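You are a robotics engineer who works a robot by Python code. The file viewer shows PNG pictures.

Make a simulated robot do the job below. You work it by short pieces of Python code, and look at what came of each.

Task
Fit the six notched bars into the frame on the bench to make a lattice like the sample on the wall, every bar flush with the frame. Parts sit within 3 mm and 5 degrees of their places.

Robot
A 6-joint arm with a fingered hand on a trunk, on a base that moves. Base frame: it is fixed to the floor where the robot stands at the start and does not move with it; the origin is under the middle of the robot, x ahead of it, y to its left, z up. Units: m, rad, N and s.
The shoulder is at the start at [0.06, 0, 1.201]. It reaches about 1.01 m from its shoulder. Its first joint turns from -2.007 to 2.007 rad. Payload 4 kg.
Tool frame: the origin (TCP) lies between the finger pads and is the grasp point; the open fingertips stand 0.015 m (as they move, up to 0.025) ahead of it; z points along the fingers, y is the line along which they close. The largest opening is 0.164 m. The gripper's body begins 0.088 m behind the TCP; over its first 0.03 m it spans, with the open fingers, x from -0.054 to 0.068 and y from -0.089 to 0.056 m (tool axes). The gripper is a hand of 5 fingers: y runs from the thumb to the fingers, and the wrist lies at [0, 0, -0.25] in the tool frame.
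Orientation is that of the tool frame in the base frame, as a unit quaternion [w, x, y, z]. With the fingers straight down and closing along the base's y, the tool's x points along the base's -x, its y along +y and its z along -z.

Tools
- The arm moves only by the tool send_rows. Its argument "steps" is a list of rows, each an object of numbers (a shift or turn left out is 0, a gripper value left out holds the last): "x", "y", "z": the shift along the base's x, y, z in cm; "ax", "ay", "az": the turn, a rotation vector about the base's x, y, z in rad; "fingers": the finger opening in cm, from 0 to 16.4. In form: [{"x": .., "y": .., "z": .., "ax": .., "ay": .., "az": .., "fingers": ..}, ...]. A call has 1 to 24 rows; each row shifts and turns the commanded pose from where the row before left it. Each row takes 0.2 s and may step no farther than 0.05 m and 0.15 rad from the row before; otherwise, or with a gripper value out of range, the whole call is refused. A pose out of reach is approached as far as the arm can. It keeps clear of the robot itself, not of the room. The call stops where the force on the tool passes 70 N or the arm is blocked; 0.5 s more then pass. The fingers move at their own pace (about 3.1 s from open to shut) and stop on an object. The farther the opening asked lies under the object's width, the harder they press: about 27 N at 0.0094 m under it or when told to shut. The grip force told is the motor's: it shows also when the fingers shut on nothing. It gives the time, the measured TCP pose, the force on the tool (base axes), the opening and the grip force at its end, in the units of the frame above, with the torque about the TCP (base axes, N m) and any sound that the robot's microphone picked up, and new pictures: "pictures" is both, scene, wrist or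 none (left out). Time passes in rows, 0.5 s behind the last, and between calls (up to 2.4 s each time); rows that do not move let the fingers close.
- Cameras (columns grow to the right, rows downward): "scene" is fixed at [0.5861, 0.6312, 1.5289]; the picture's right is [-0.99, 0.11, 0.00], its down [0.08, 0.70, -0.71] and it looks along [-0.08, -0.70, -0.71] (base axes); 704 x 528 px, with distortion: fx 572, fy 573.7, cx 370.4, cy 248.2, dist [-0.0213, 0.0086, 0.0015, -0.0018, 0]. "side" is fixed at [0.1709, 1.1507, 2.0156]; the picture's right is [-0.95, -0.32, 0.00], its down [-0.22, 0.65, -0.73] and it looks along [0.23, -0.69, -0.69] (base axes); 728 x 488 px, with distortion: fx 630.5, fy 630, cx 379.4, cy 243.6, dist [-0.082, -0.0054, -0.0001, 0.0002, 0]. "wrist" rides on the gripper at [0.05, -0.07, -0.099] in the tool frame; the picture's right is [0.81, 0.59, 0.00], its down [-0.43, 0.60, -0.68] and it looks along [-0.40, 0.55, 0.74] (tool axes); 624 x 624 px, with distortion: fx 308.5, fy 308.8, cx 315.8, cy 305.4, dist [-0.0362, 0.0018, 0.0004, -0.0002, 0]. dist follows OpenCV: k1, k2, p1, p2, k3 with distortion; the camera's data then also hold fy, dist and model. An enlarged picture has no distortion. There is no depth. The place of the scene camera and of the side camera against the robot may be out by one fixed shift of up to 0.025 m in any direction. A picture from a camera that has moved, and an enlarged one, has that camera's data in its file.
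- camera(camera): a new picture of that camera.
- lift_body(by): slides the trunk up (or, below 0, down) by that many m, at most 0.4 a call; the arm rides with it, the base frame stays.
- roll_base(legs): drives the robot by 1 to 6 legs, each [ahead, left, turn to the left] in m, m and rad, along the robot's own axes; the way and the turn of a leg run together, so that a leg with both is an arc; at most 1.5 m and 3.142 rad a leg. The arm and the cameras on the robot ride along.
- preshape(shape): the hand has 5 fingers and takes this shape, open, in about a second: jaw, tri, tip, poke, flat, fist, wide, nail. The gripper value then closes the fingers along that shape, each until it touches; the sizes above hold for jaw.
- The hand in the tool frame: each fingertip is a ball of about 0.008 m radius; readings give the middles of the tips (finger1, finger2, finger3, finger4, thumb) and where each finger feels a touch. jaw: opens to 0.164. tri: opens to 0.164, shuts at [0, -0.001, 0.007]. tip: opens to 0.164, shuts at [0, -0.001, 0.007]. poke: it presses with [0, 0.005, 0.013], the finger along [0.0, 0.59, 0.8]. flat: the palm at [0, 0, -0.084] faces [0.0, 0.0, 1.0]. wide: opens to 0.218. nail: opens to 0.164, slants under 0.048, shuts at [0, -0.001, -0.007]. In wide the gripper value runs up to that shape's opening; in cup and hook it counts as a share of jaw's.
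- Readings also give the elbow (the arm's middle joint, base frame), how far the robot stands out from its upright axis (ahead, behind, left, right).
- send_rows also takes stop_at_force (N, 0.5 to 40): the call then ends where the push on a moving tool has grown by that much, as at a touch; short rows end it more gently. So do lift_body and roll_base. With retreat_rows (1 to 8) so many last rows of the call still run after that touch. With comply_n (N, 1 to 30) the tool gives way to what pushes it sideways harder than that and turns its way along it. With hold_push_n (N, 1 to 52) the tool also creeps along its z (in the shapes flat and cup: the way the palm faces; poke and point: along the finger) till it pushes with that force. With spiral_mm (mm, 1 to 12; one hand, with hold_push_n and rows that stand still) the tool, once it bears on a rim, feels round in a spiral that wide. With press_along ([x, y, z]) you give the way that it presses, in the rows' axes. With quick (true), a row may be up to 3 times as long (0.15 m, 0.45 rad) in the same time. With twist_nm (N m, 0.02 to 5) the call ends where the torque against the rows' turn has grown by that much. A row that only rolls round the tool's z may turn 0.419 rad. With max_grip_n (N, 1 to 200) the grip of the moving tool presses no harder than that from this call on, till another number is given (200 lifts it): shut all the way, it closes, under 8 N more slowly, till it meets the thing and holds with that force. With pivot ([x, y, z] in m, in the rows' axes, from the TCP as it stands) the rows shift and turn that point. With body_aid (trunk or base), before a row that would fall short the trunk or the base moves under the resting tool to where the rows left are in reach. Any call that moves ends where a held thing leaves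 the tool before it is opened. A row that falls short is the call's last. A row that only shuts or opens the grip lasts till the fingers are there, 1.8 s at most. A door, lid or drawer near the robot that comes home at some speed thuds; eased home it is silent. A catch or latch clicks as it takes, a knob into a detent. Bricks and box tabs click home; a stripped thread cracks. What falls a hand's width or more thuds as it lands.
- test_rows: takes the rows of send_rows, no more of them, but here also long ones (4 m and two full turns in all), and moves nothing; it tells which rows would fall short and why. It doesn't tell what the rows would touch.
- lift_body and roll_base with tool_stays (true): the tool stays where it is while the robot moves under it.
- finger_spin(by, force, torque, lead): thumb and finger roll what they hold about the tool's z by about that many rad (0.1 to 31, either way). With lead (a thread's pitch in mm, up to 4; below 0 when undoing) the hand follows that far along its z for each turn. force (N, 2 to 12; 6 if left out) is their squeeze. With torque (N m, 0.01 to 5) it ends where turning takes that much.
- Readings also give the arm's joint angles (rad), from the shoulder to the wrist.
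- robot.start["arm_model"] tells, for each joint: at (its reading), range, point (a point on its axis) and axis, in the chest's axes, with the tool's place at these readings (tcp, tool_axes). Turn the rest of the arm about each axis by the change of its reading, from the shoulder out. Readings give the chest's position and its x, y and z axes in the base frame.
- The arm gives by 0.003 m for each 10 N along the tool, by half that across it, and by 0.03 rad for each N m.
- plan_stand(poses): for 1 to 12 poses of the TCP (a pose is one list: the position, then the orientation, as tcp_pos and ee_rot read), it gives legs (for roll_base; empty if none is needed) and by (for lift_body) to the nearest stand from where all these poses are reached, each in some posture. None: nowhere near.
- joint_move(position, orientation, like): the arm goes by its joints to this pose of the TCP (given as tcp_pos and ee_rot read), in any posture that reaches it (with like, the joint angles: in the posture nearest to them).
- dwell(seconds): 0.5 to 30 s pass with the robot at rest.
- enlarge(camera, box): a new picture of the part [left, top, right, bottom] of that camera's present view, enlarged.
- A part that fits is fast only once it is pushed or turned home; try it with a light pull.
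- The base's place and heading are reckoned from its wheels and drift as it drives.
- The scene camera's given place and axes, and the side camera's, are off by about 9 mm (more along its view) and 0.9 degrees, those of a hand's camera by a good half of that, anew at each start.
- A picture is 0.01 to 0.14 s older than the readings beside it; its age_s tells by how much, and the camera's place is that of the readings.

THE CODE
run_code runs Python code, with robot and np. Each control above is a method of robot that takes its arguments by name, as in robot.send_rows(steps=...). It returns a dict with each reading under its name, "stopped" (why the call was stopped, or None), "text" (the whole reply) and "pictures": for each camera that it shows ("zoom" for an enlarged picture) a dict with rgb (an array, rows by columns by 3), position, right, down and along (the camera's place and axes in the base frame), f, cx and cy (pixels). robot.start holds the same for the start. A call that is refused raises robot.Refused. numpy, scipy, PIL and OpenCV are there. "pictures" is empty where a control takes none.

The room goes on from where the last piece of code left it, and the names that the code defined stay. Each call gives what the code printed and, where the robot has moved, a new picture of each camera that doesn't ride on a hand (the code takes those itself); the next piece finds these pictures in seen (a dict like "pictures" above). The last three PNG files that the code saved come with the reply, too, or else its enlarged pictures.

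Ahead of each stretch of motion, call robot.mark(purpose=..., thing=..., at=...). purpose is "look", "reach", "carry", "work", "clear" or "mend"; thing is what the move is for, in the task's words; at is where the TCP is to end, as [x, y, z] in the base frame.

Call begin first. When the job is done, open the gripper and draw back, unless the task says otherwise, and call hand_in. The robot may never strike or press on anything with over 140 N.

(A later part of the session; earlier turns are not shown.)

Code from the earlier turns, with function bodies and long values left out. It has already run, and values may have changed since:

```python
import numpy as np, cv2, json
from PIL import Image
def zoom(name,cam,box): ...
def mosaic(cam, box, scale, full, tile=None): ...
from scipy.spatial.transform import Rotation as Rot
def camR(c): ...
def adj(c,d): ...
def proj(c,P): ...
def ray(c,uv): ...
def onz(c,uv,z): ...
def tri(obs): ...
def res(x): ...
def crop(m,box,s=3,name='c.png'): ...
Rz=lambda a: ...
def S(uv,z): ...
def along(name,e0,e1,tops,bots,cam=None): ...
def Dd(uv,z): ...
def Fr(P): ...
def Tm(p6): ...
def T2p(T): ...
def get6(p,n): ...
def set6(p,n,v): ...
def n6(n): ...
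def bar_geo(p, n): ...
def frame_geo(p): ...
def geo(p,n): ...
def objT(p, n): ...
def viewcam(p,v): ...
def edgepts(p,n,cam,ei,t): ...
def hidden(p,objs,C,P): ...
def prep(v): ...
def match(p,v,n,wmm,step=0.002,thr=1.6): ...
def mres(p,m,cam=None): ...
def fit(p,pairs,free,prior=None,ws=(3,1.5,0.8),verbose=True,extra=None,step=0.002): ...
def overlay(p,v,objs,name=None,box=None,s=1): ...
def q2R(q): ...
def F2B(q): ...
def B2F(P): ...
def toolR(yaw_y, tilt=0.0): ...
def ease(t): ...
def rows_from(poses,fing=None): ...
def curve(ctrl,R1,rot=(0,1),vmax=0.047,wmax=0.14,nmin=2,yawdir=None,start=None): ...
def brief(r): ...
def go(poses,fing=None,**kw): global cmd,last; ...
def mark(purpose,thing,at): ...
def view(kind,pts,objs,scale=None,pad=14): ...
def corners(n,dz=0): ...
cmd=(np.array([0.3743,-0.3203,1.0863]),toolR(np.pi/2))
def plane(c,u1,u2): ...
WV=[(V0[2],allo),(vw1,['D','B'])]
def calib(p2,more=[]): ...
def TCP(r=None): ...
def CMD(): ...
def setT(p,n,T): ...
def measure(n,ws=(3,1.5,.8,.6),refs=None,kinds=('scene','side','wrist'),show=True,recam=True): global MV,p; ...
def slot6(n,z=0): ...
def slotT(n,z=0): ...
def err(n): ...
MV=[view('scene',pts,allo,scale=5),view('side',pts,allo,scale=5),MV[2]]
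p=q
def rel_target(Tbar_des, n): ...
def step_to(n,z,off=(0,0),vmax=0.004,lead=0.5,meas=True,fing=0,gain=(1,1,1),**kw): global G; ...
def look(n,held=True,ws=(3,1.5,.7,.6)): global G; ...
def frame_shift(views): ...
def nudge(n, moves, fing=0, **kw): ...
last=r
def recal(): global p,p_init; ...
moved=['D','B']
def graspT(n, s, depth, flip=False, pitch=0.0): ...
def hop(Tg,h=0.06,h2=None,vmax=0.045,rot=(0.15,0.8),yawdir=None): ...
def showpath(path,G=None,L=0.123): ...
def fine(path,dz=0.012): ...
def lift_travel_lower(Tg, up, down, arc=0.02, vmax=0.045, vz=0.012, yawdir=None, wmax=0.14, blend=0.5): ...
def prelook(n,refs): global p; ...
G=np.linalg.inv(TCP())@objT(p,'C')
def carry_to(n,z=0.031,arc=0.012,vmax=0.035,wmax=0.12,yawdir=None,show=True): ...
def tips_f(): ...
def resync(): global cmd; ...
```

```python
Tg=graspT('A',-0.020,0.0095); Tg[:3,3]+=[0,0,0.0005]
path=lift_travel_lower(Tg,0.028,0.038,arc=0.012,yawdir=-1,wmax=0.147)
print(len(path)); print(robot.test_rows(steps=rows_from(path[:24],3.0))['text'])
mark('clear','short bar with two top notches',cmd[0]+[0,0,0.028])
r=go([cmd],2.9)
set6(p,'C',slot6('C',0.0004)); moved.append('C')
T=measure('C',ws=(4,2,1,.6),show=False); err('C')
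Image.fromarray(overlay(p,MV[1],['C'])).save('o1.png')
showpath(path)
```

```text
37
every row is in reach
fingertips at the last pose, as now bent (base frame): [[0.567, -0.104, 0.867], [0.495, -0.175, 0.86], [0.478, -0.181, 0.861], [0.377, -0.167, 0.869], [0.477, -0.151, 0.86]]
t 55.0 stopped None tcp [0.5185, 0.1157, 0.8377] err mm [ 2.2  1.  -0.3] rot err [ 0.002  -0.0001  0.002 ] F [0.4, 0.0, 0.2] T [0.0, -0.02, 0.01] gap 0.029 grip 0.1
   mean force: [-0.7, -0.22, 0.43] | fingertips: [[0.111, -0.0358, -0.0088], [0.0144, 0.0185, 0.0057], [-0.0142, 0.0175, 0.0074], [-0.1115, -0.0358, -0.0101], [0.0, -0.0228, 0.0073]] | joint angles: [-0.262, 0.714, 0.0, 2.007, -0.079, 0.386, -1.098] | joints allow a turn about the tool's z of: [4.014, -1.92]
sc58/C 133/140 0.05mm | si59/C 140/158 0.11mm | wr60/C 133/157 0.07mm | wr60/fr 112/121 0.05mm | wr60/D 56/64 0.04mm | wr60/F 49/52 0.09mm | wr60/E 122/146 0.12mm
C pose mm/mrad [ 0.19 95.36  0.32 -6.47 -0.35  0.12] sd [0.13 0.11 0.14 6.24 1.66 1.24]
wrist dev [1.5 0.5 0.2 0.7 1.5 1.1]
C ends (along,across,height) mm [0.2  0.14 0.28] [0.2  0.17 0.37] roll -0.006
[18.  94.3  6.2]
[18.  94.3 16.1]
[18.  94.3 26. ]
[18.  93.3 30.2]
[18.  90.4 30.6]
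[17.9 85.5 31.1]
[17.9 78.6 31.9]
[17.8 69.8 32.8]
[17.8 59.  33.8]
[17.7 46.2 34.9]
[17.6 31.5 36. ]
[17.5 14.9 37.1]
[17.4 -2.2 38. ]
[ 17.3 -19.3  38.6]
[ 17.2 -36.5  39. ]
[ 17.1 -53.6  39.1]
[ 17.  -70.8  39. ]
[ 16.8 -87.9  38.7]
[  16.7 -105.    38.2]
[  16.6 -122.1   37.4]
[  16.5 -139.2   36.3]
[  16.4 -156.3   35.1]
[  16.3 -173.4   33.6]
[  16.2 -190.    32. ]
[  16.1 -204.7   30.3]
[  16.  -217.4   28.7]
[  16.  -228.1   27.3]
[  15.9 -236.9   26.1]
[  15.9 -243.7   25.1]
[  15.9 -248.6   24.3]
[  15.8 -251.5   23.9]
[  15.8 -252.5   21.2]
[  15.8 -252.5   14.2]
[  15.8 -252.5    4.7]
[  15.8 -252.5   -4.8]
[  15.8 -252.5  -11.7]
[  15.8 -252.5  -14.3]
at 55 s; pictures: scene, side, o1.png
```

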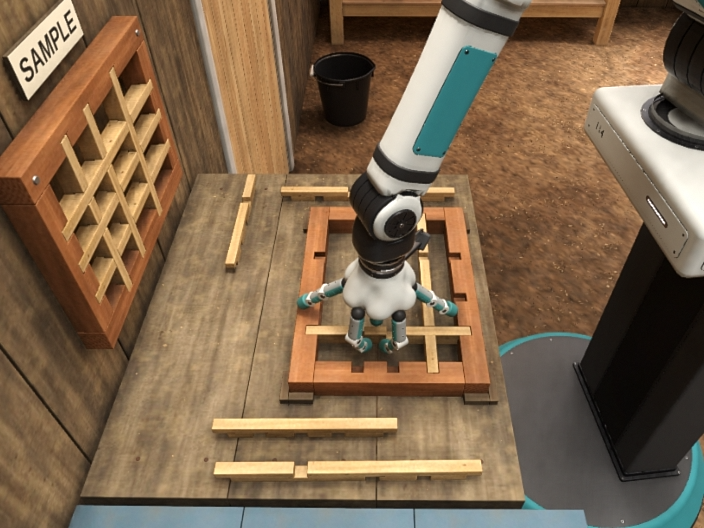

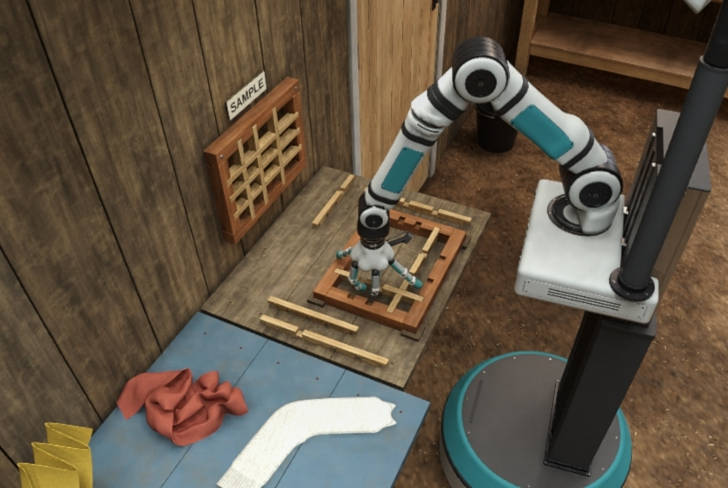

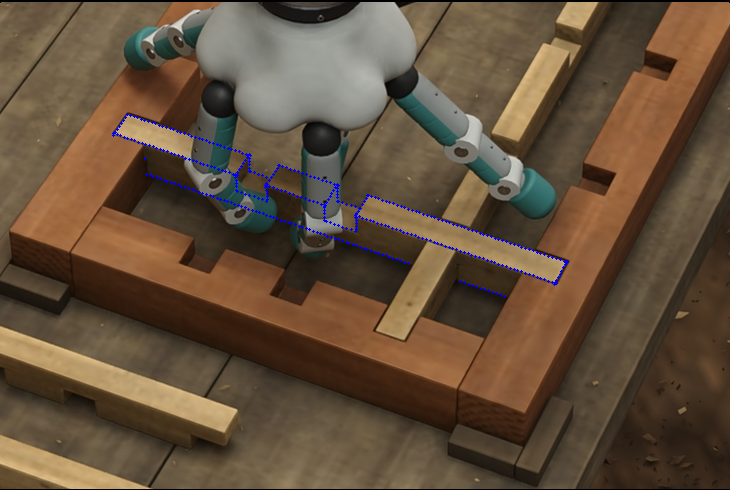

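```python
Th=Tg.copy(); Th[:3,3]+=[0,0,0.030]
Pc,Rc=cmd
up=[(Pc+[0,0,z],Rc) for z in (0.006,0.016)]
mid=curve([Pc+[0,0,0.05],Pc*0.6+Th[:3,3]*0.4+[0,0,0.05],Th[:3,3]+[0,0,0.035],Th[:3,3]],Th[:3,:3],vmax=0.04,wmax=0.21,yawdir=-1,start=up[-1],rot=(0.1,0.97))
path=up+mid; print(len(path)); showpath(path)
mark('reach','long bar with two top notches',Tg[:3,3])
assert len(path)<=24
r=go(path,3.0,quick=True)
v,Tv=prelook('A',['fr'])
```

```text
24
[18.  94.3  8.1]
[18.  94.3 18.1]
[18.  94.1 19.9]
[18.  92.  24.8]
[17.9 85.3 30.6]
[17.9 73.9 35.8]
[17.8 58.3 40.1]
[17.6 38.9 43.6]
[17.5 16.  46.3]
[17.3 -7.6 48. ]
[ 17.2 -31.2  49. ]
[ 17.1 -54.9  49.4]
[ 16.9 -78.6  49.3]
[  16.8 -102.3   48.6]
[  16.6 -125.9   47.5]
[  16.5 -149.5   45.8]
[  16.3 -173.1   43.4]
[  16.2 -195.9   40.2]
[  16.1 -215.3   36.5]
[  16.  -230.8   32.2]
[  15.9 -242.4   27.4]
[  15.8 -249.6   22.1]
[  15.8 -252.3   17.5]
[  15.8 -252.5   15.7]
t 60.4 stopped None tcp [0.4741, -0.2285, 0.8503] err mm [-0.1  1.  -1.4] rot err [0.0045 0.0037 0.0068] F [0.9, -0.2, 0.2] T [0.01, -0.01, -0.02] gap 0.029 grip 0.0
   fingertips: [[0.1131, -0.0374, -0.0109], [0.0144, 0.0185, 0.0057], [-0.0132, 0.0172, 0.0074], [-0.1116, -0.0365, -0.0109], [0.0, -0.0228, 0.0073]] | joint angles: [0.508, 0.7, 0.0, 1.976, 0.007, 0.469, 1.166] | joints allow a turn about the tool's z of: [1.745, -4.189]
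wr61/A 115/148 0.06mm | wr61/fr 67/72 0.09mm
wrist dev [-1.4  1.8  0.2 -1.9 -1.5  0.2]
[91.2 38.5 36.8] [ -7.1 -18.   20.3] [-34.8 -16.9  18.7] [-133.5   36.    37.3] [-21.8  23.2  18.8]
at 60 s; pictures: scene, side, w.png
```

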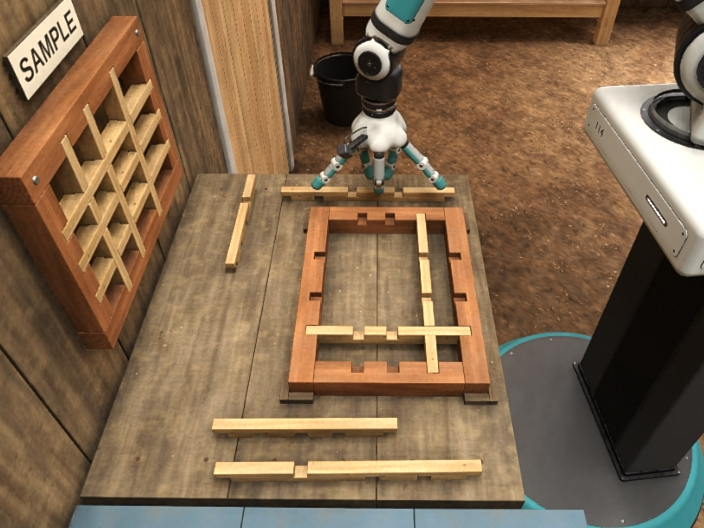

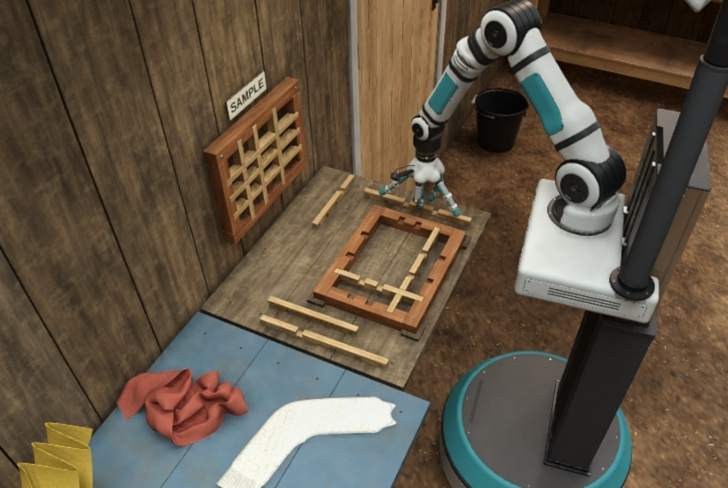

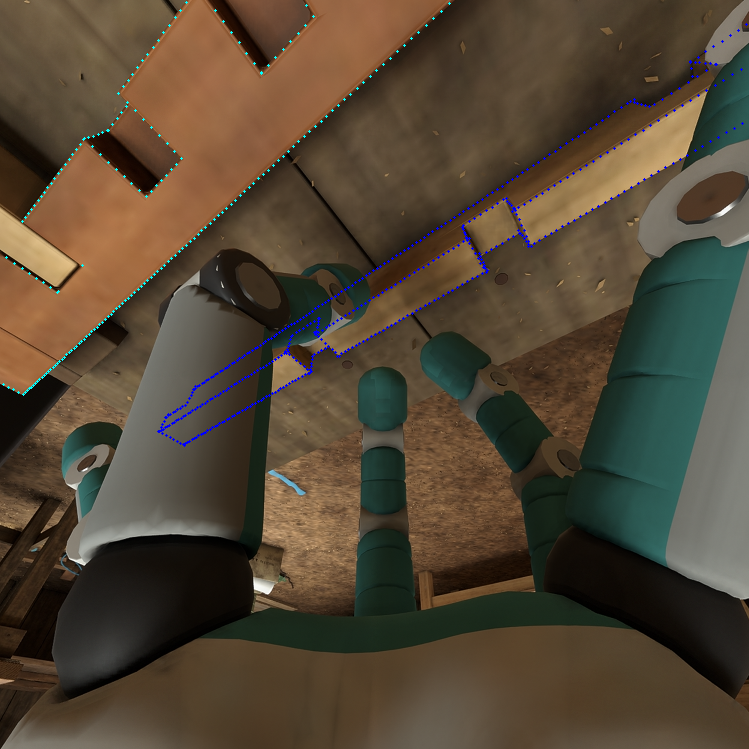

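```python
WV.append((v,['fr','A'])); WV.append((MV[2],['fr','E','F']))
recal()
def TCPv(v):
    d=get6(p,v['id']);T=TCP();c=v['cam']['position'];Rd=Rot.from_rotvec(d[3:]).as_matrix();T[:3,3]=c+d[:3]+Rd@(T[:3,3]-c);T[:3,:3]=Rd@T[:3,:3];return T
def descend_grip(n,Tg,v,force,lift=0.046,show=True):
    global G
    Tv=TCPv(v);d=Tg[:3,3]-Tv[:3,3];rv=Rot.from_matrix(Tg[:3,:3]@Tv[:3,:3].T).as_rotvec();P,R=cmd
    print('move',np.round(d*1000,1),np.round(rv,4))
    path=[(P+d*[a,a,b],Rot.from_rotvec(rv*a).as_matrix()@R) for a,b in ((0.6,0.12),(1,0.38),(1,0.68),(1,0.91),(1,1))]
    r=go(path+[path[-1]],[None]*5+[0],max_grip_n=force)
    G=np.linalg.inv(TCP())@objT(p,n); look(n); return r
Tg=graspT('A',-0.020,0.0098)
for t in last['fingertips']: print(np.round((np.linalg.inv(objT(p,'A'))@TCPv(v)@np.r_[t,1])[:3]*1000,1),end=' ')
r=descend_grip('A',Tg,v,10); moved.append('A')
```

```text
fr [ 487.5   22.   835.9   -0.3    0.2 -113.5]
cw [-2.2 -2.  -3.3  2.   8.3 -3.8]
w0 [-0.1 -0.4 -0.9 -1.   0.2 -0.7]
wr1 [ 0.7  0.   0.7 -0.7 -1.1  0.1]
wr3 [ 0.   0.2 -0.1 -0.3  0.7  0.6]
wr32 [ 0.2 -0.1  0.4  1.   0.5  0.1]
wr33 [-1.   0.   0.3 -0.2 -0.3 -0.1]
wr61 [-0.1  0.   0.1 -0.5 -0.5 -0.1]
wr60 [ 0.3  0.3 -0.   0.   0.6  0.5]
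[92.2 37.6 36.5] [ -6.3 -18.7  20.1] [-33.9 -17.5  18.5] [-132.5   35.6   37.3] [-20.9  22.5  18.7] move [  0.6  -1.8 -29.5] [-0.004  -0.0031 -0.0047]
t 63.5 stopped None tcp [0.4735, -0.2302, 0.8208] err mm [-1.3  1.1 -1.4] rot err [-0.002  -0.0006  0.0015] F [-0.2, -0.2, 1.0] T [-0.03, -0.02, 0.01] gap 0.0133 grip 9.7
   fingertips: [[0.0987, -0.0333, 0.0], [0.0076, 0.0115, 0.0061], [-0.0066, 0.012, 0.0067], [-0.0993, -0.0322, 0.0005], [0.0, -0.0151, 0.0069]] | touch: [-, [0.0068, 0.0053, 0.0058], [-0.0075, 0.0059, 0.0077], -, [0.0003, -0.0099, 0.0071]] | joint angles: [0.506, 0.77, 0.0, 1.96, -0.005, 0.405, 1.189] | joints allow a turn about the tool's z of: [1.745, -4.189]
sc62/A 170/188 0.12mm | si63/A 207/232 0.20mm | wr64/A 74/131 0.04mm | wr64/fr 47/50 0.04mm
A pose mm/mrad [  35.62 -249.15  -11.19  -13.46   -0.     -4.85] sd [0.16 0.28 0.24 8.27 2.91 3.4 ]
wrist dev [ 0.1 -0.4  0.2 -2.6 -0.8 -0.2]
A ends (along,across,height) mm [-80.24 126.62 -11.19] [-418.39 -209.89  -11.19] roll -0.013
G [ 0.0209 -0.0032 -0.0039] [-0.0018  0.0045  0.008 ]
at 64 s; pictures: scene, side, o1.png
```

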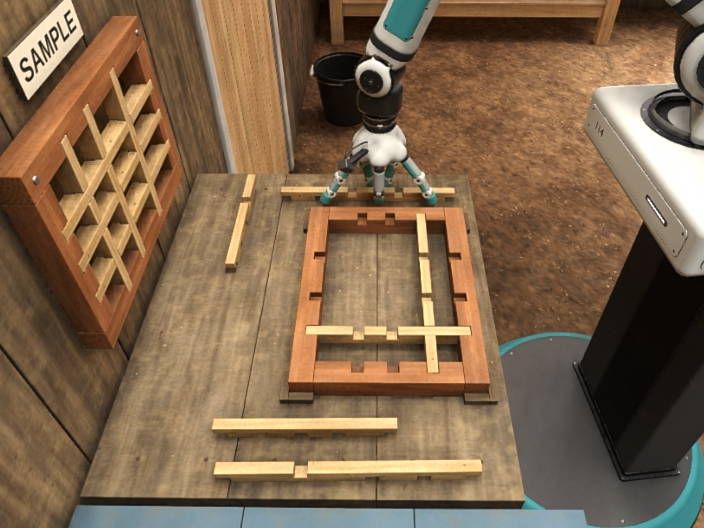

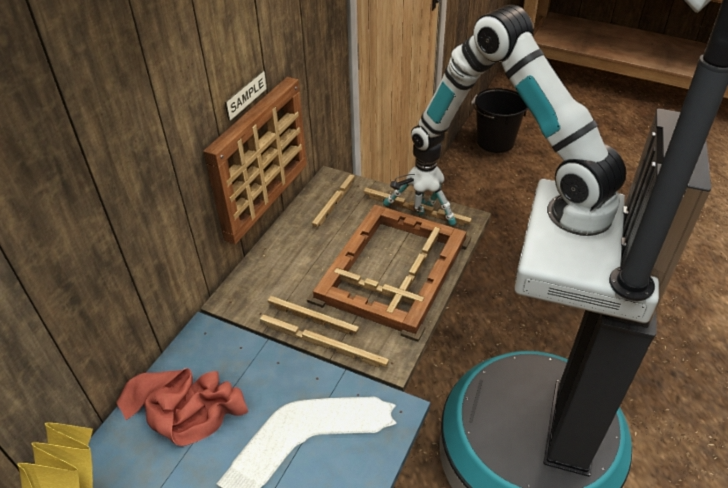

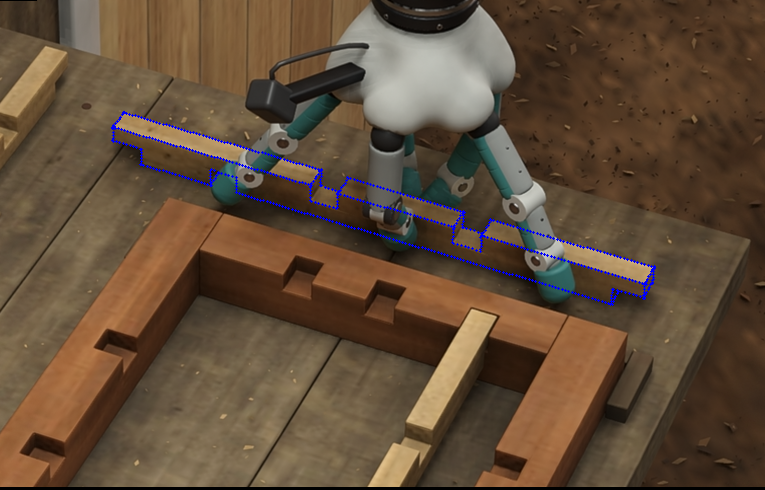

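```python
mark('carry','long bar with two top notches',(slotT('A')@np.linalg.inv(G))[:3,3])
r=go(curve([cmd[0]+[0,0,0.047]],cmd[1],vmax=0.012),0)
if not r['stopped']: look('A',ws=(8,4,2,1,.6))
```

```text
t 65.2 stopped None tcp [0.4744, -0.2302, 0.8711] err mm [-0.4  1.1  1.9] rot err [-0.002  -0.0006  0.0015] F [-0.5, -0.3, -0.5] T [0.04, 0.04, 0.03] gap 0.0132 grip 10.4
   fingertips: [[0.0902, -0.0291, 0.005], [0.0076, 0.0115, 0.0061], [-0.0082, 0.0117, 0.0078], [-0.0892, -0.0295, 0.0044], [0.0, -0.0151, 0.0069]] | touch: [-, [0.0082, 0.0064, 0.0062], [-0.0069, 0.006, 0.007], -, [0.0008, -0.0104, 0.0074]] | joint angles: [0.506, 0.651, 0.0, 1.993, -0.005, 0.49, 1.189] | joints allow a turn about the tool's z of: [1.745, -4.189]
sc65/A 234/263 0.12mm | si66/A 264/311 0.24mm | wr67/A 89/152 0.07mm | wr67/fr 72/80 0.09mm | wr67/D 20/21 0.12mm
A pose mm/mrad [  36.49 -249.02   36.54  -11.5    11.27   -5.65] sd [0.12 0.26 0.21 7.16 2.32 2.79]
wrist dev [ 0.2 -0.1  0.5  0.7 -1.8  2.8]
A ends (along,across,height) mm [-79.94 125.88  38.43] [-418.38 -210.61   34.64] roll -0.011
G [ 0.0209 -0.0032 -0.0014] [-0.0011  0.0158  0.0061]
at 65 s; pictures: scene, side, o1.png
```

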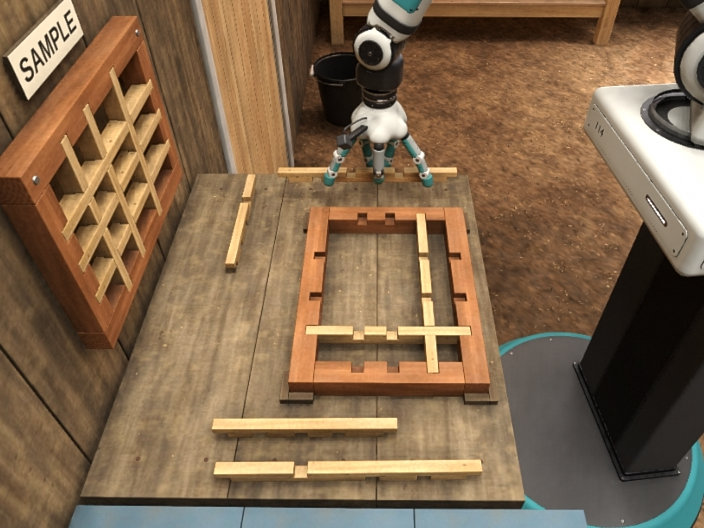

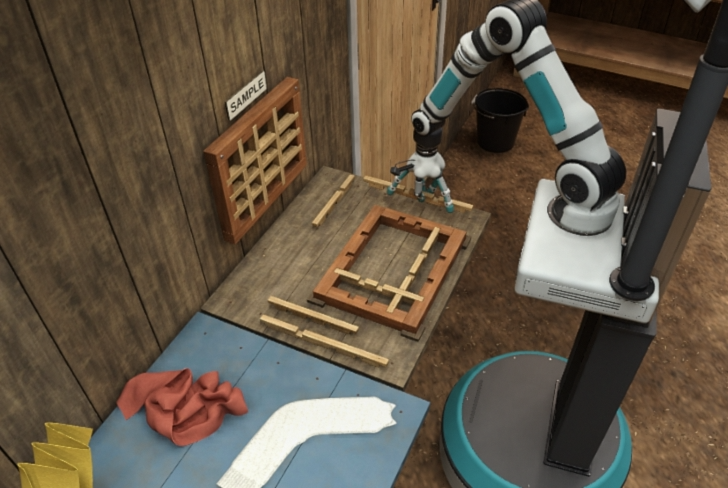

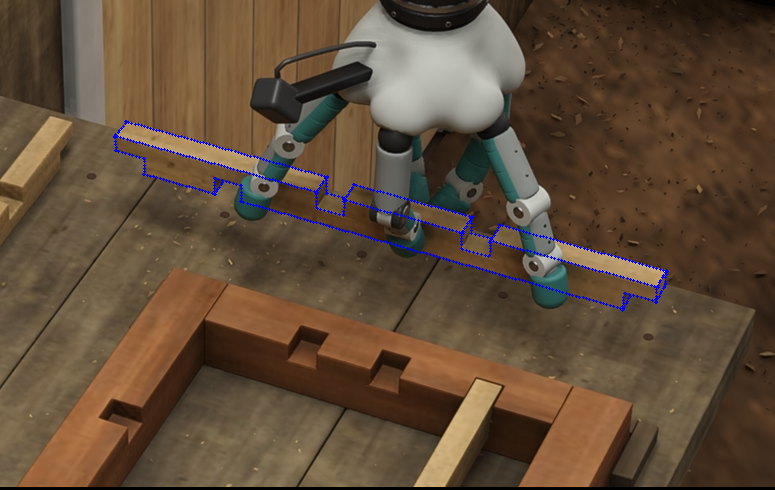

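```python
path=carry_to('A',z=0.031)
r=go(path,0,max_grip_n=7)
if not r['stopped']: look('A',ws=(6,3,1.5,.7,.6)); tips_f()
```

```text
[-131.7 -250.    13.3] [ 204.8 -246.7    9.3]
[-132.  -252.5   14.9] [ 203.9 -232.2   10.8]
[-131.7 -256.4   16.8] [ 201.3 -208.    12.8]
[-129.7 -260.8   18.7] [ 195.8 -175.3   14.8]
[-126.  -261.6   20.4] [ 187.5 -139.2   16.7]
[-120.7 -258.9   21.6] [ 176.6 -101.2   18.2]
[-113.7 -255.    22.4] [163.5 -64.1  19.2]
[-105.1 -250.    22.7] [148.3 -28.5  19.8]
[ -94.9 -243.7   22.6] [131.3   5.5  20.1]
[ -83.4 -236.    22.2] [112.6  37.5  20. ]
[ -70.8 -226.7   21.3] [92.5 67.5 19.5]
[ -57.1 -215.8   19.9] [71.1 95.3 18.5]
[ -42.6 -203.4   18. ] [ 48.9 120.4  17. ]
[ -27.6 -192.    15.6] [ 26.7 140.1  15. ]
[ -15.8 -181.9   13. ] [  9.2 153.6  12.7]
[  -8.5 -174.2   10.3] [ -1.7 162.2  10.2]
[  -5.9 -169.7    8. ] [ -5.9 166.8   8. ]
[  -6.  -168.3    7. ] [ -6.  168.3   7. ]
t 69.5 stopped None tcp [0.4837, 0.0038, 0.865] err mm [ 1.4  2.2 -0.2] rot err [-0.0015  0.0033 -0.0043] F [0.5, 0.1, -1.3] T [-0.03, -0.02, 0.04] gap 0.013 grip 6.8
   fingertips: [[0.0902, -0.0291, 0.005], [0.0088, 0.011, 0.0055], [-0.0085, 0.0115, 0.0061], [-0.0892, -0.0295, 0.0044], [-0.0007, -0.0158, 0.0067]] | touch: [-, [0.0095, 0.0057, 0.0064], [-0.0086, 0.0053, 0.0067], -, [-0.0001, -0.0108, 0.007]] | joint angles: [0.002, 0.588, 0.0, 2.15, 0.038, 0.412, 0.082] | joints allow a turn about the tool's z of: [2.967, -2.967]
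sc68/A 41/45 0.05mm | si69/A 190/208 0.09mm | wr70/A 98/111 0.08mm | wr70/fr 177/206 0.08mm | wr70/D 70/88 0.16mm | wr70/C 4/5 0.19mm | wr70/B 108/119 0.20mm
A pose mm/mrad [  -6.66    4.23   31.45  -32.98   45.18 1560.89] sd [0.14 0.17 0.21 7.74 1.49 1.14]
wrist dev [ 0.9 -0.1 -0.1  2.1  0.4 -1.2]
A ends (along,across,height) mm [ 3.87  2.05 39.07] [ 3.5  -1.53 23.87] roll -0.033
G [ 0.0228 -0.0051 -0.002 ] [0.0033 0.059  0.0421]
[-30.3  71.9  25.6] [ 9.3 -9.7 23.6] [  9.7 -27.   22.7] [ -31.7 -107.5   23.7] [-17.5 -19.1  22.5]
at 70 s; pictures: scene, side, o1.png
```

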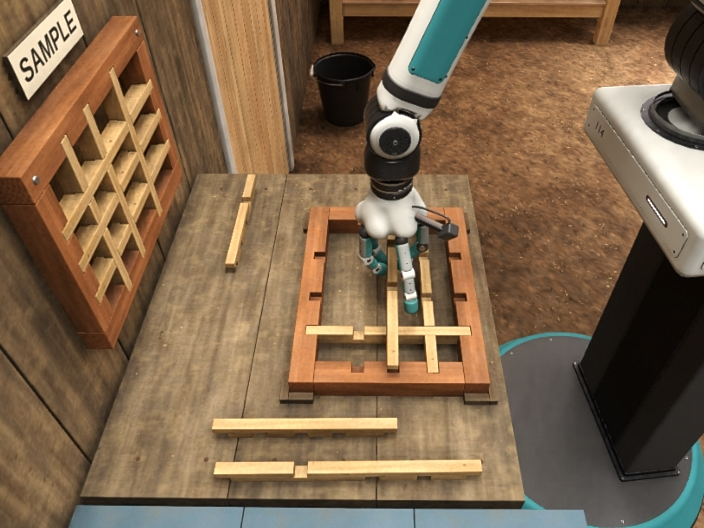

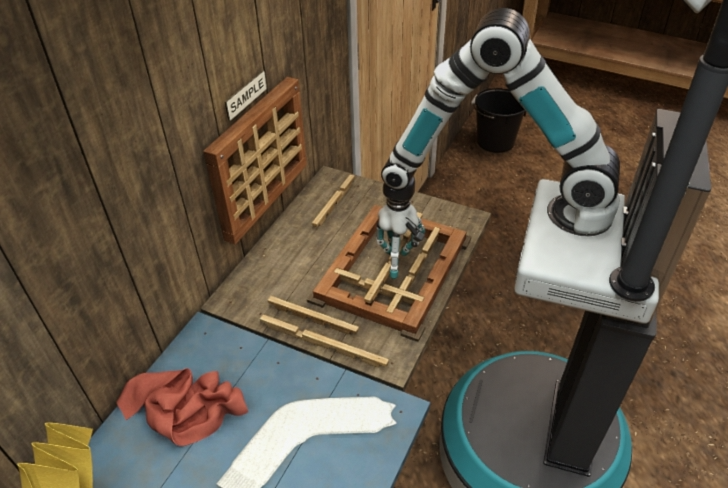

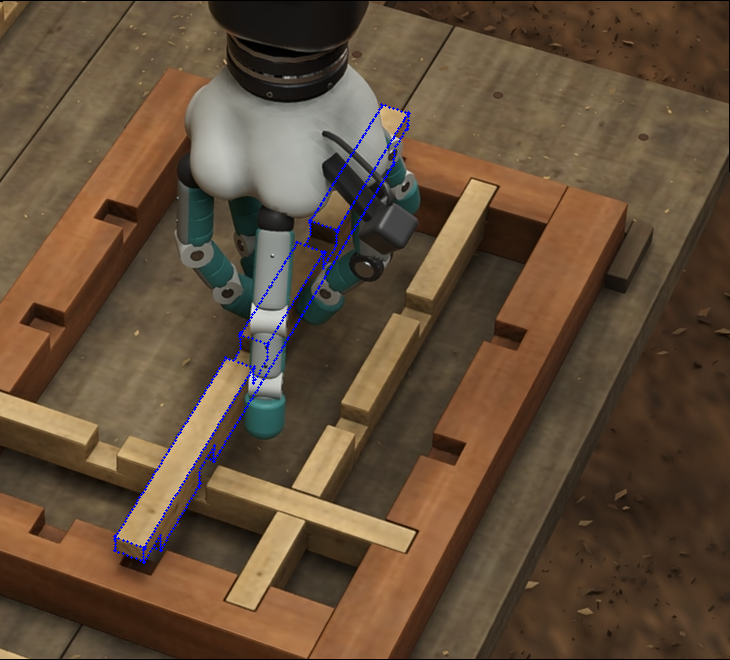

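```python
src=open('lib.py').read().replace("both=(f1>0)&(f2>0)","both=(f1>0.05)&(f2>0.05)").replace("(np.minimum(abs(f1),abs(f2))>0.07)","((np.minimum(f1,f2)>0.07)|(np.minimum(f1,f2)<0.02))")
open('lib.py','w').write(src); exec(src)
q,sd=fit(p,[(v,'A') for v in MV],n6('A'),ws=(1,.6)); p=q; err('A')
def step_to(n,z,off=(0,0),vmax=0.004,lead=2,meas=True,fing=0,gain=(1,1,1),pitch=0,**kw):
    global G
    e=get6(p,n)-slot6(n);e[5]=(e[5]+np.pi)%(2*np.pi)-np.pi
    d6=slot6(n,z);d6[3:]+=e[3:]*(1-np.array(gain));d6[4]+=pitch
    S_=objT(p,'fr')@Tm(d6);S_[:3,3]+=slotT(n)[:3,:3]@[off[0],off[1],0]
    Tb=objT(p,n);Tt=S_@np.linalg.inv(Tb)@TCP();C0=CMD()
    d=Tt[:3,3]-TCP()[:3,3];rv=Rot.from_matrix(S_[:3,:3]@Tb[:3,:3].T).as_rotvec()
    N=max(2,int(np.ceil(abs(d[2])/vmax)));path=[]
    for i in range(1,N+lead+1):
        a=min(1,i/lead);b=0.06*a+0.94*float(ease((i-lead)/N)*0.5+0.5*max(0,(i-lead)/N))
        path.append((C0[:3,3]+d*[a,a,b],Rot.from_rotvec(rv*a).as_matrix()@C0[:3,:3]))
    print('step mm',np.round(d*1000,2),'rot',np.round(rv,4))
    G=np.linalg.inv(TCP())@Tb
    r=go(path,fing,**kw)
    if meas: look(n,ws=(5,2.5,1.2,.6))
    return r
r=step_to('A',0.016,gain=(0.6,1,0.85),vmax=0.005,lead=2); tips_f()
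```

```text
sc68/A 81/98 0.11mm | si69/A 181/208 0.10mm | wr70/A 105/123 0.08mm
A ends (along,across,height) mm [ 3.83  2.03 39.01] [ 3.46 -1.62 23.76] roll -0.031
step mm [  0.26  -4.08 -16.49] rot [0.0473 0.0133 0.0089]
t 71.1 stopped None tcp [0.4822, -0.0013, 0.8486] err mm [-0.4  1.2 -0.1] rot err [-0.0027  0.0012  0.0038] F [-0.4, -0.3, -0.8] T [-0.04, 0.01, 0.01] gap 0.0135 grip 6.9
   fingertips: [[0.0902, -0.0291, 0.005], [0.009, 0.0123, 0.0058], [-0.0085, 0.0115, 0.0061], [-0.0892, -0.0295, 0.0044], [-0.0007, -0.0158, 0.0067]] | touch: [-, [0.0095, 0.0049, 0.0059], [-0.0084, 0.0065, 0.0068], -, [0.0001, -0.0102, 0.0073]] | joint angles: [0.038, 0.639, 0.0, 2.128, 0.152, 0.4, -0.079] | joints allow a turn about the tool's z of: [2.967, -2.967]
sc71/A 102/128 0.10mm | si72/A 160/186 0.09mm | wr73/A 114/125 0.05mm | wr73/fr 166/185 0.11mm | wr73/D 109/161 0.15mm | wr73/C 3/4 0.28mm | wr73/B 74/79 0.21mm
A pose mm/mrad [  -5.98   -0.92   15.04   -1.58    9.26 1570.59] sd [0.11 0.15 0.2  7.38 1.53 0.93]
wrist dev [-0.4 -0.2  0.4  2.1 -0.7 -0.4]
A ends (along,across,height) mm [-1.03 -0.02 16.6 ] [-1.04 -0.09 13.49] roll -0.002
G [ 0.023  -0.0032 -0.001 ] [0.0109 0.0674 0.0277]
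[-32.8  66.2  13.7] [  9.5 -14.3   7.1] [  8.8 -31.8   5.8] [ -31.2 -112.9    3.8] [-18.6 -24.3   6.3]
at 71 s; pictures: scene, side, o1.png
```

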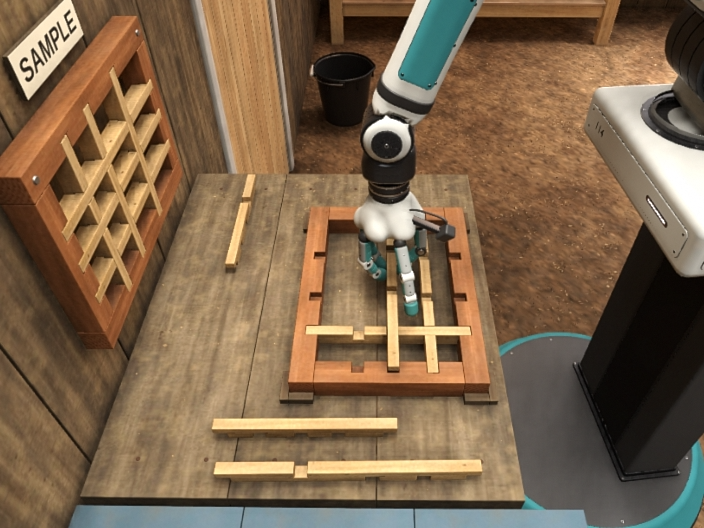

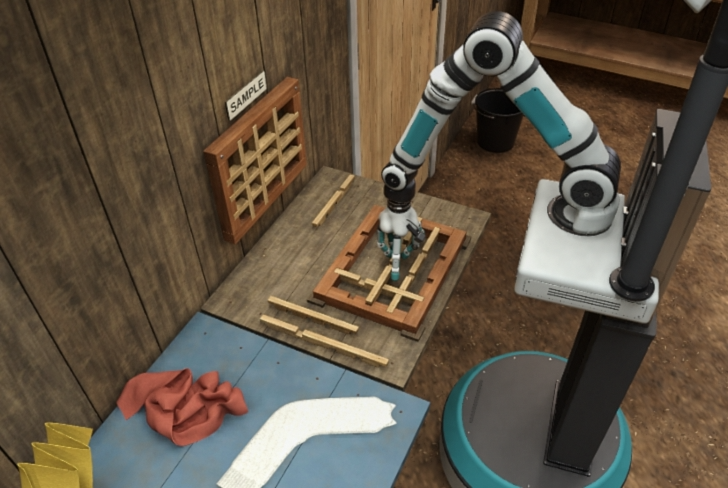

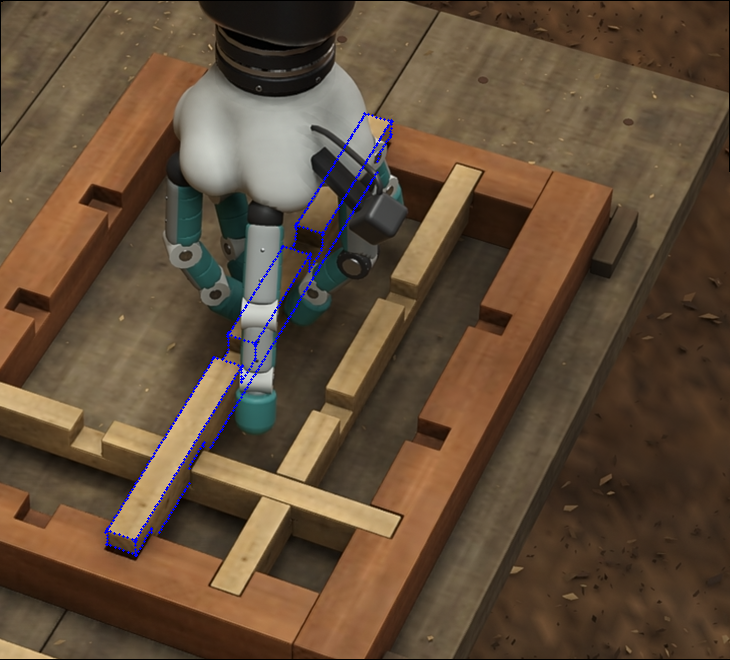

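```python
r=nudge('A',[(0.7,0,0),(1.0,0,-0.5),(1.0,0,-2.5),(1.0,0,-5.5),(1.0,0,-9),(1.0,0,-12.5),(1.0,0,-15.3)],stop_at_force=4)
look('A',ws=(6,3,1.5,.7)); tips_f()
```

```text
t 73.3 stopped stopped in row 7: the force on the tool changed by as much as was asked; the commanded pose now lies on the row's line, as far along as the tool got tcp [0.4831, 0.0003, 0.8318] err mm [0. 0. 0.] rot err [0. 0. 0.] F [-2.9, -0.1, 1.6] T [-0.02, 0.01, 0.0] gap 0.0136 grip 7.1
   fingertips: [[0.0902, -0.0291, 0.005], [0.009, 0.0123, 0.0058], [-0.0085, 0.0115, 0.0061], [-0.0892, -0.0295, 0.0044], [-0.0007, -0.0158, 0.0067]] | touch: [-, [0.0088, 0.0047, 0.0065], [-0.0081, 0.0063, 0.0073], -, [-0.0004, -0.0106, 0.0074]] | joint angles: [0.037, 0.682, 0.0, 2.11, 0.162, 0.377, -0.087] | joints allow a turn about the tool's z of: [2.967, -2.793] | stopped in row 7: the force on the tool changed by as much as was asked; the commanded pose now lies on the row's line, as far along as the tool got
sc74/A 106/142 0.13mm | si75/A 124/139 0.10mm | wr76/A 109/118 0.05mm | wr76/fr 131/164 0.10mm | wr76/D 104/156 0.17mm | wr76/C 5/5 0.06mm | wr76/B 28/31 0.26mm
A pose mm/mrad [  -5.5     0.11    0.44   -0.24    1.2  1569.52] sd [0.11 0.14 0.19 7.7  1.85 1.08]
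wrist dev [-0.2  0.4  0.4  3.2  1.2 -0. ]
A ends (along,across,height) mm [ 0.1  -0.3   0.64] [ 0.1  -0.73  0.24] roll -0.0
G [ 0.0225 -0.0035 -0.0032] [0.0133 0.0591 0.0293]
[-32.2  67.8  -3. ] [ 10.1 -12.6  -9.7] [  9.5 -30.1 -11. ] [ -30.4 -111.3  -12.9] [-17.9 -22.6 -10.4]
at 73 s; pictures: scene, side, o1.png
```

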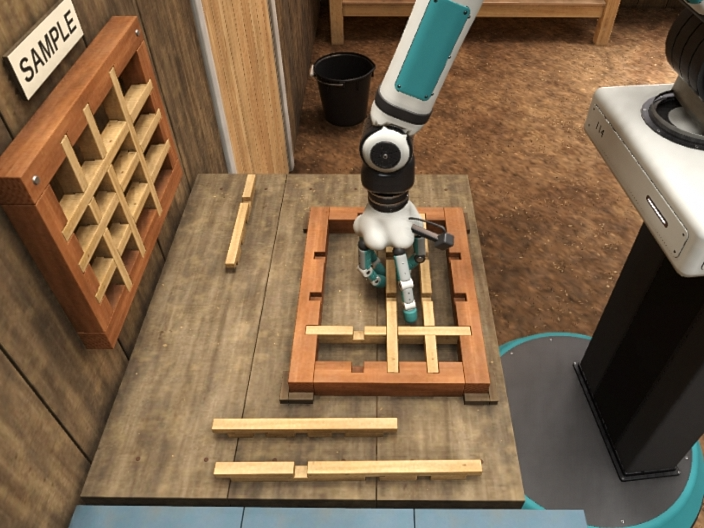

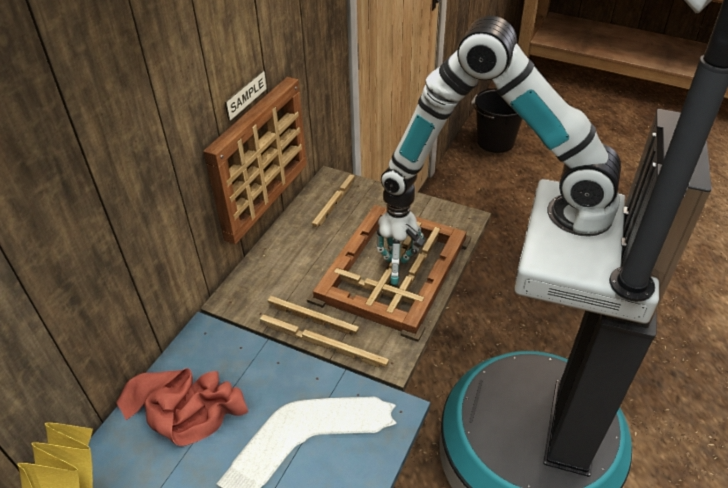

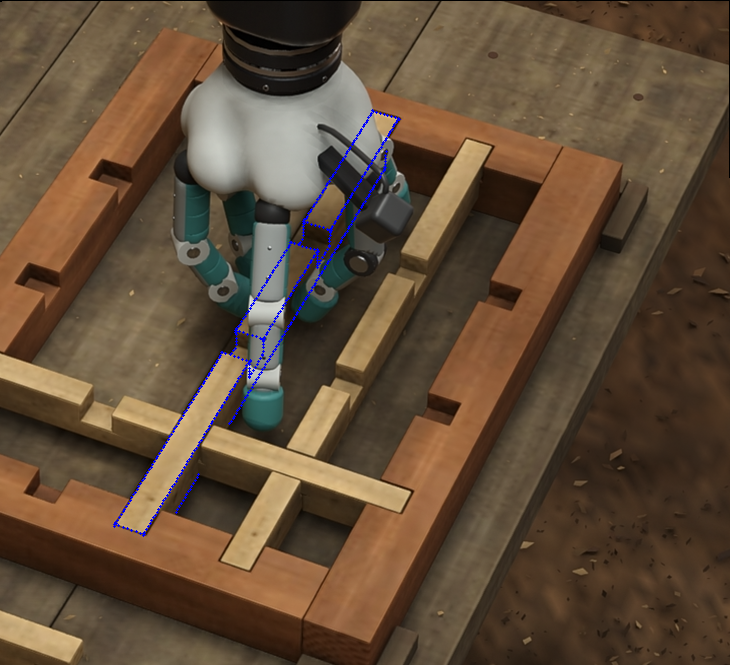

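```python
def release_and_reach(name_from,name_to,Tg,up=0.030,down=0.038,arc=0.012,op=3.1,yawdir=None,wmax=0.147):
    mark('clear',name_from,cmd[0]+[0,0,up])
    r=go([cmd],2.8)
    path=lift_travel_lower(Tg,up,down,arc=arc,yawdir=yawdir,wmax=wmax); print(len(path))
    mark('reach',name_to,Tg[:3,3])
    return go(path,[2.8]*3+[op]*(len(path)-3))
NAME={'D':'long bar with three top notches','C':'short bar with two top notches','A':'long bar with two top notches','B':'short bar with one top notch','F':'long bar with one top notch','E':'short bar with three bottom notches'}
Tg=graspT('B',0.021,0.0085,flip=True,pitch=np.radians(-4))
r=release_and_reach(NAME['A'],NAME['B'],Tg,op=3.2)
v,Tv=prelook('B',['fr'])
```

```text
t 74.8 stopped None tcp [0.4839, -0.0002, 0.8325] err mm [ 0.8 -0.5  0.7] rot err [-0.0002 -0.0028 -0.0014] F [-0.6, 0.0, 0.0] T [0.01, 0.02, 0.02] gap 0.0282 grip 0.0
   mean force: [-0.96, 0.25, 0.71] | fingertips: [[0.1104, -0.0358, -0.0085], [0.0128, 0.0183, 0.0059], [-0.0133, 0.0175, 0.0065], [-0.104, -0.0339, -0.0038], [0.0003, -0.0222, 0.0069]] | joint angles: [0.037, 0.682, 0.0, 2.11, 0.164, 0.375, -0.089] | joints allow a turn about the tool's z of: [2.967, -2.793]
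19
t 79.5 stopped None tcp [0.7351, -0.2035, 0.8235] err mm [ 1.  -0.9  1.5] rot err [ 0.0036  0.0001 -0.0002] F [0.9, 0.6, 0.4] T [0.04, -0.01, -0.02] gap 0.032 grip 0.1
   fingertips: [[0.1104, -0.0358, -0.0085], [0.0135, 0.0187, 0.0061], [-0.0138, 0.0204, 0.0066], [-0.1123, -0.0366, -0.0108], [-0.0002, -0.0241, 0.0066]] | joint angles: [0.271, 1.248, 0.0, 0.937, -0.08, 0.946, -0.115] | joints allow a turn about the tool's z of: [2.967, -2.793]
wr77/B 110/124 0.04mm
wrist dev [ 0.4 -0.7 -0.2  1.7  0.6 -1.2]
[-88.8 -32.2   0.2] [ 9.  22.1 -8.2] [36.2 23.8 -6.9] [133.3 -33.3  16.9] [ 22.6 -20.7  -7.7]
at 80 s; pictures: scene, side, w.png
```

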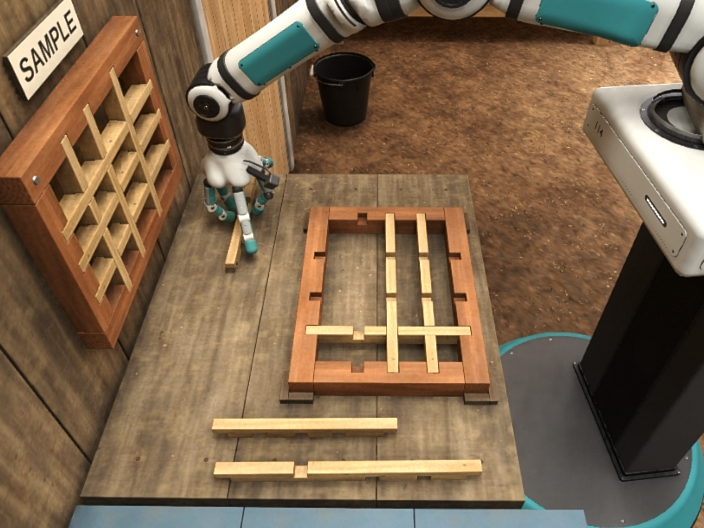

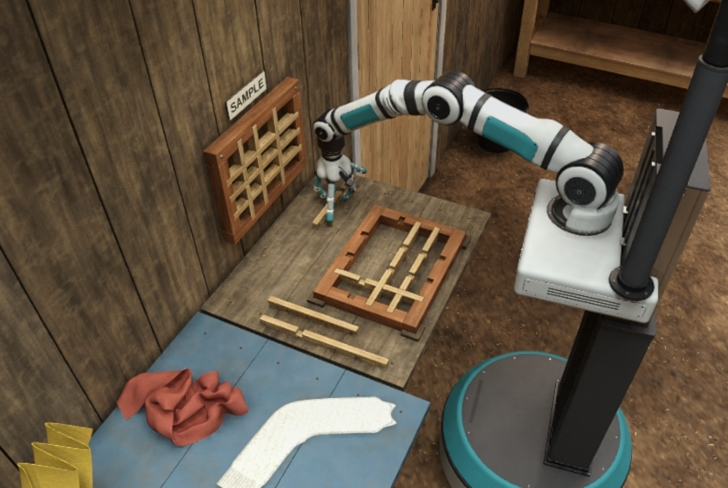

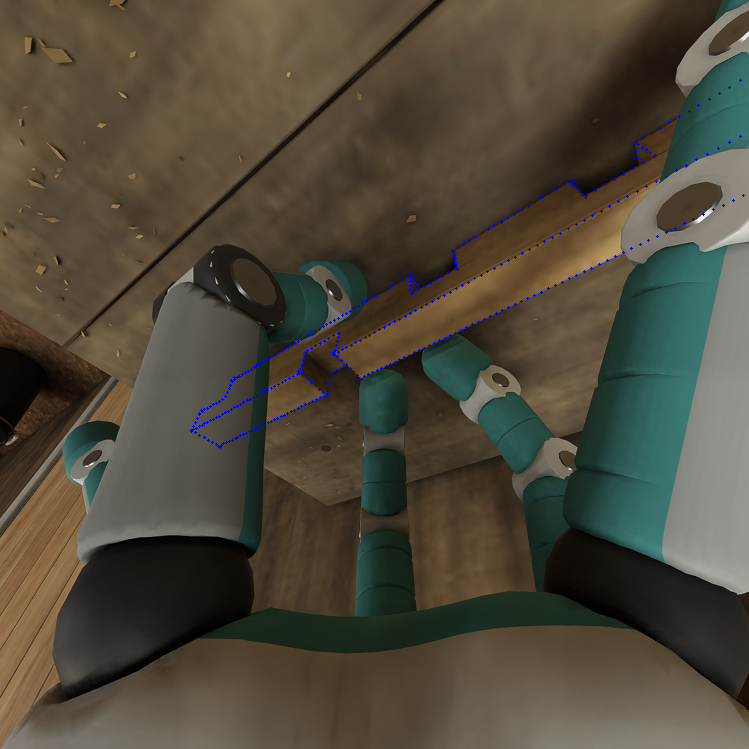

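```python
Tb=objT(p,'B'); P=cmd[0]+Tb[:3,:3]@[-0.0012,-0.0006,-0.001]
r=go([(P,cmd[1])]*2,[2.6,0],max_grip_n=7)
G=np.linalg.inv(TCP())@objT(p,'B'); look('B')
```

```text
t 81.0 stopped None tcp [0.7345, -0.201, 0.8213] err mm [0.9 0.3 0.3] rot err [ 0.0036  0.0001 -0.0002] F [-0.2, 0.1, -0.5] T [-0.02, 0.0, 0.0] gap 0.0141 grip 7.0
   fingertips: [[0.1097, -0.0363, -0.0096], [0.0085, 0.0128, 0.0063], [-0.0091, 0.0129, 0.0075], [-0.1119, -0.0372, -0.01], [0.0002, -0.0158, 0.0071]] | touch: [-, [0.0094, 0.0068, 0.0075], [-0.0089, 0.0059, 0.0075], -, [0.0, -0.0107, 0.0076]] | joint angles: [0.267, 1.246, 0.0, 0.944, -0.082, 0.941, -0.112] | joints allow a turn about the tool's z of: [2.967, -2.793]
sc78/B 119/131 0.07mm | si79/B 116/130 0.09mm | wr80/B 91/102 0.04mm
B pose mm/mrad [  267.39  -174.48   -11.62     8.32    -0.39 -1566.78] sd [0.24 0.56 0.53 9.84 2.66 1.37]
wrist dev [-1.  -0.  -0.3 -0.3  2.4 -0.4]
B ends (along,across,height) mm [390.29 -81.21 -11.67] [ 144.7  -327.79  -11.57] roll 0.008
G [ 0.0189 -0.0032 -0.0043] [-0.0024  0.0658 -0.0087]
at 81 s; pictures: scene, side, o1.png
```

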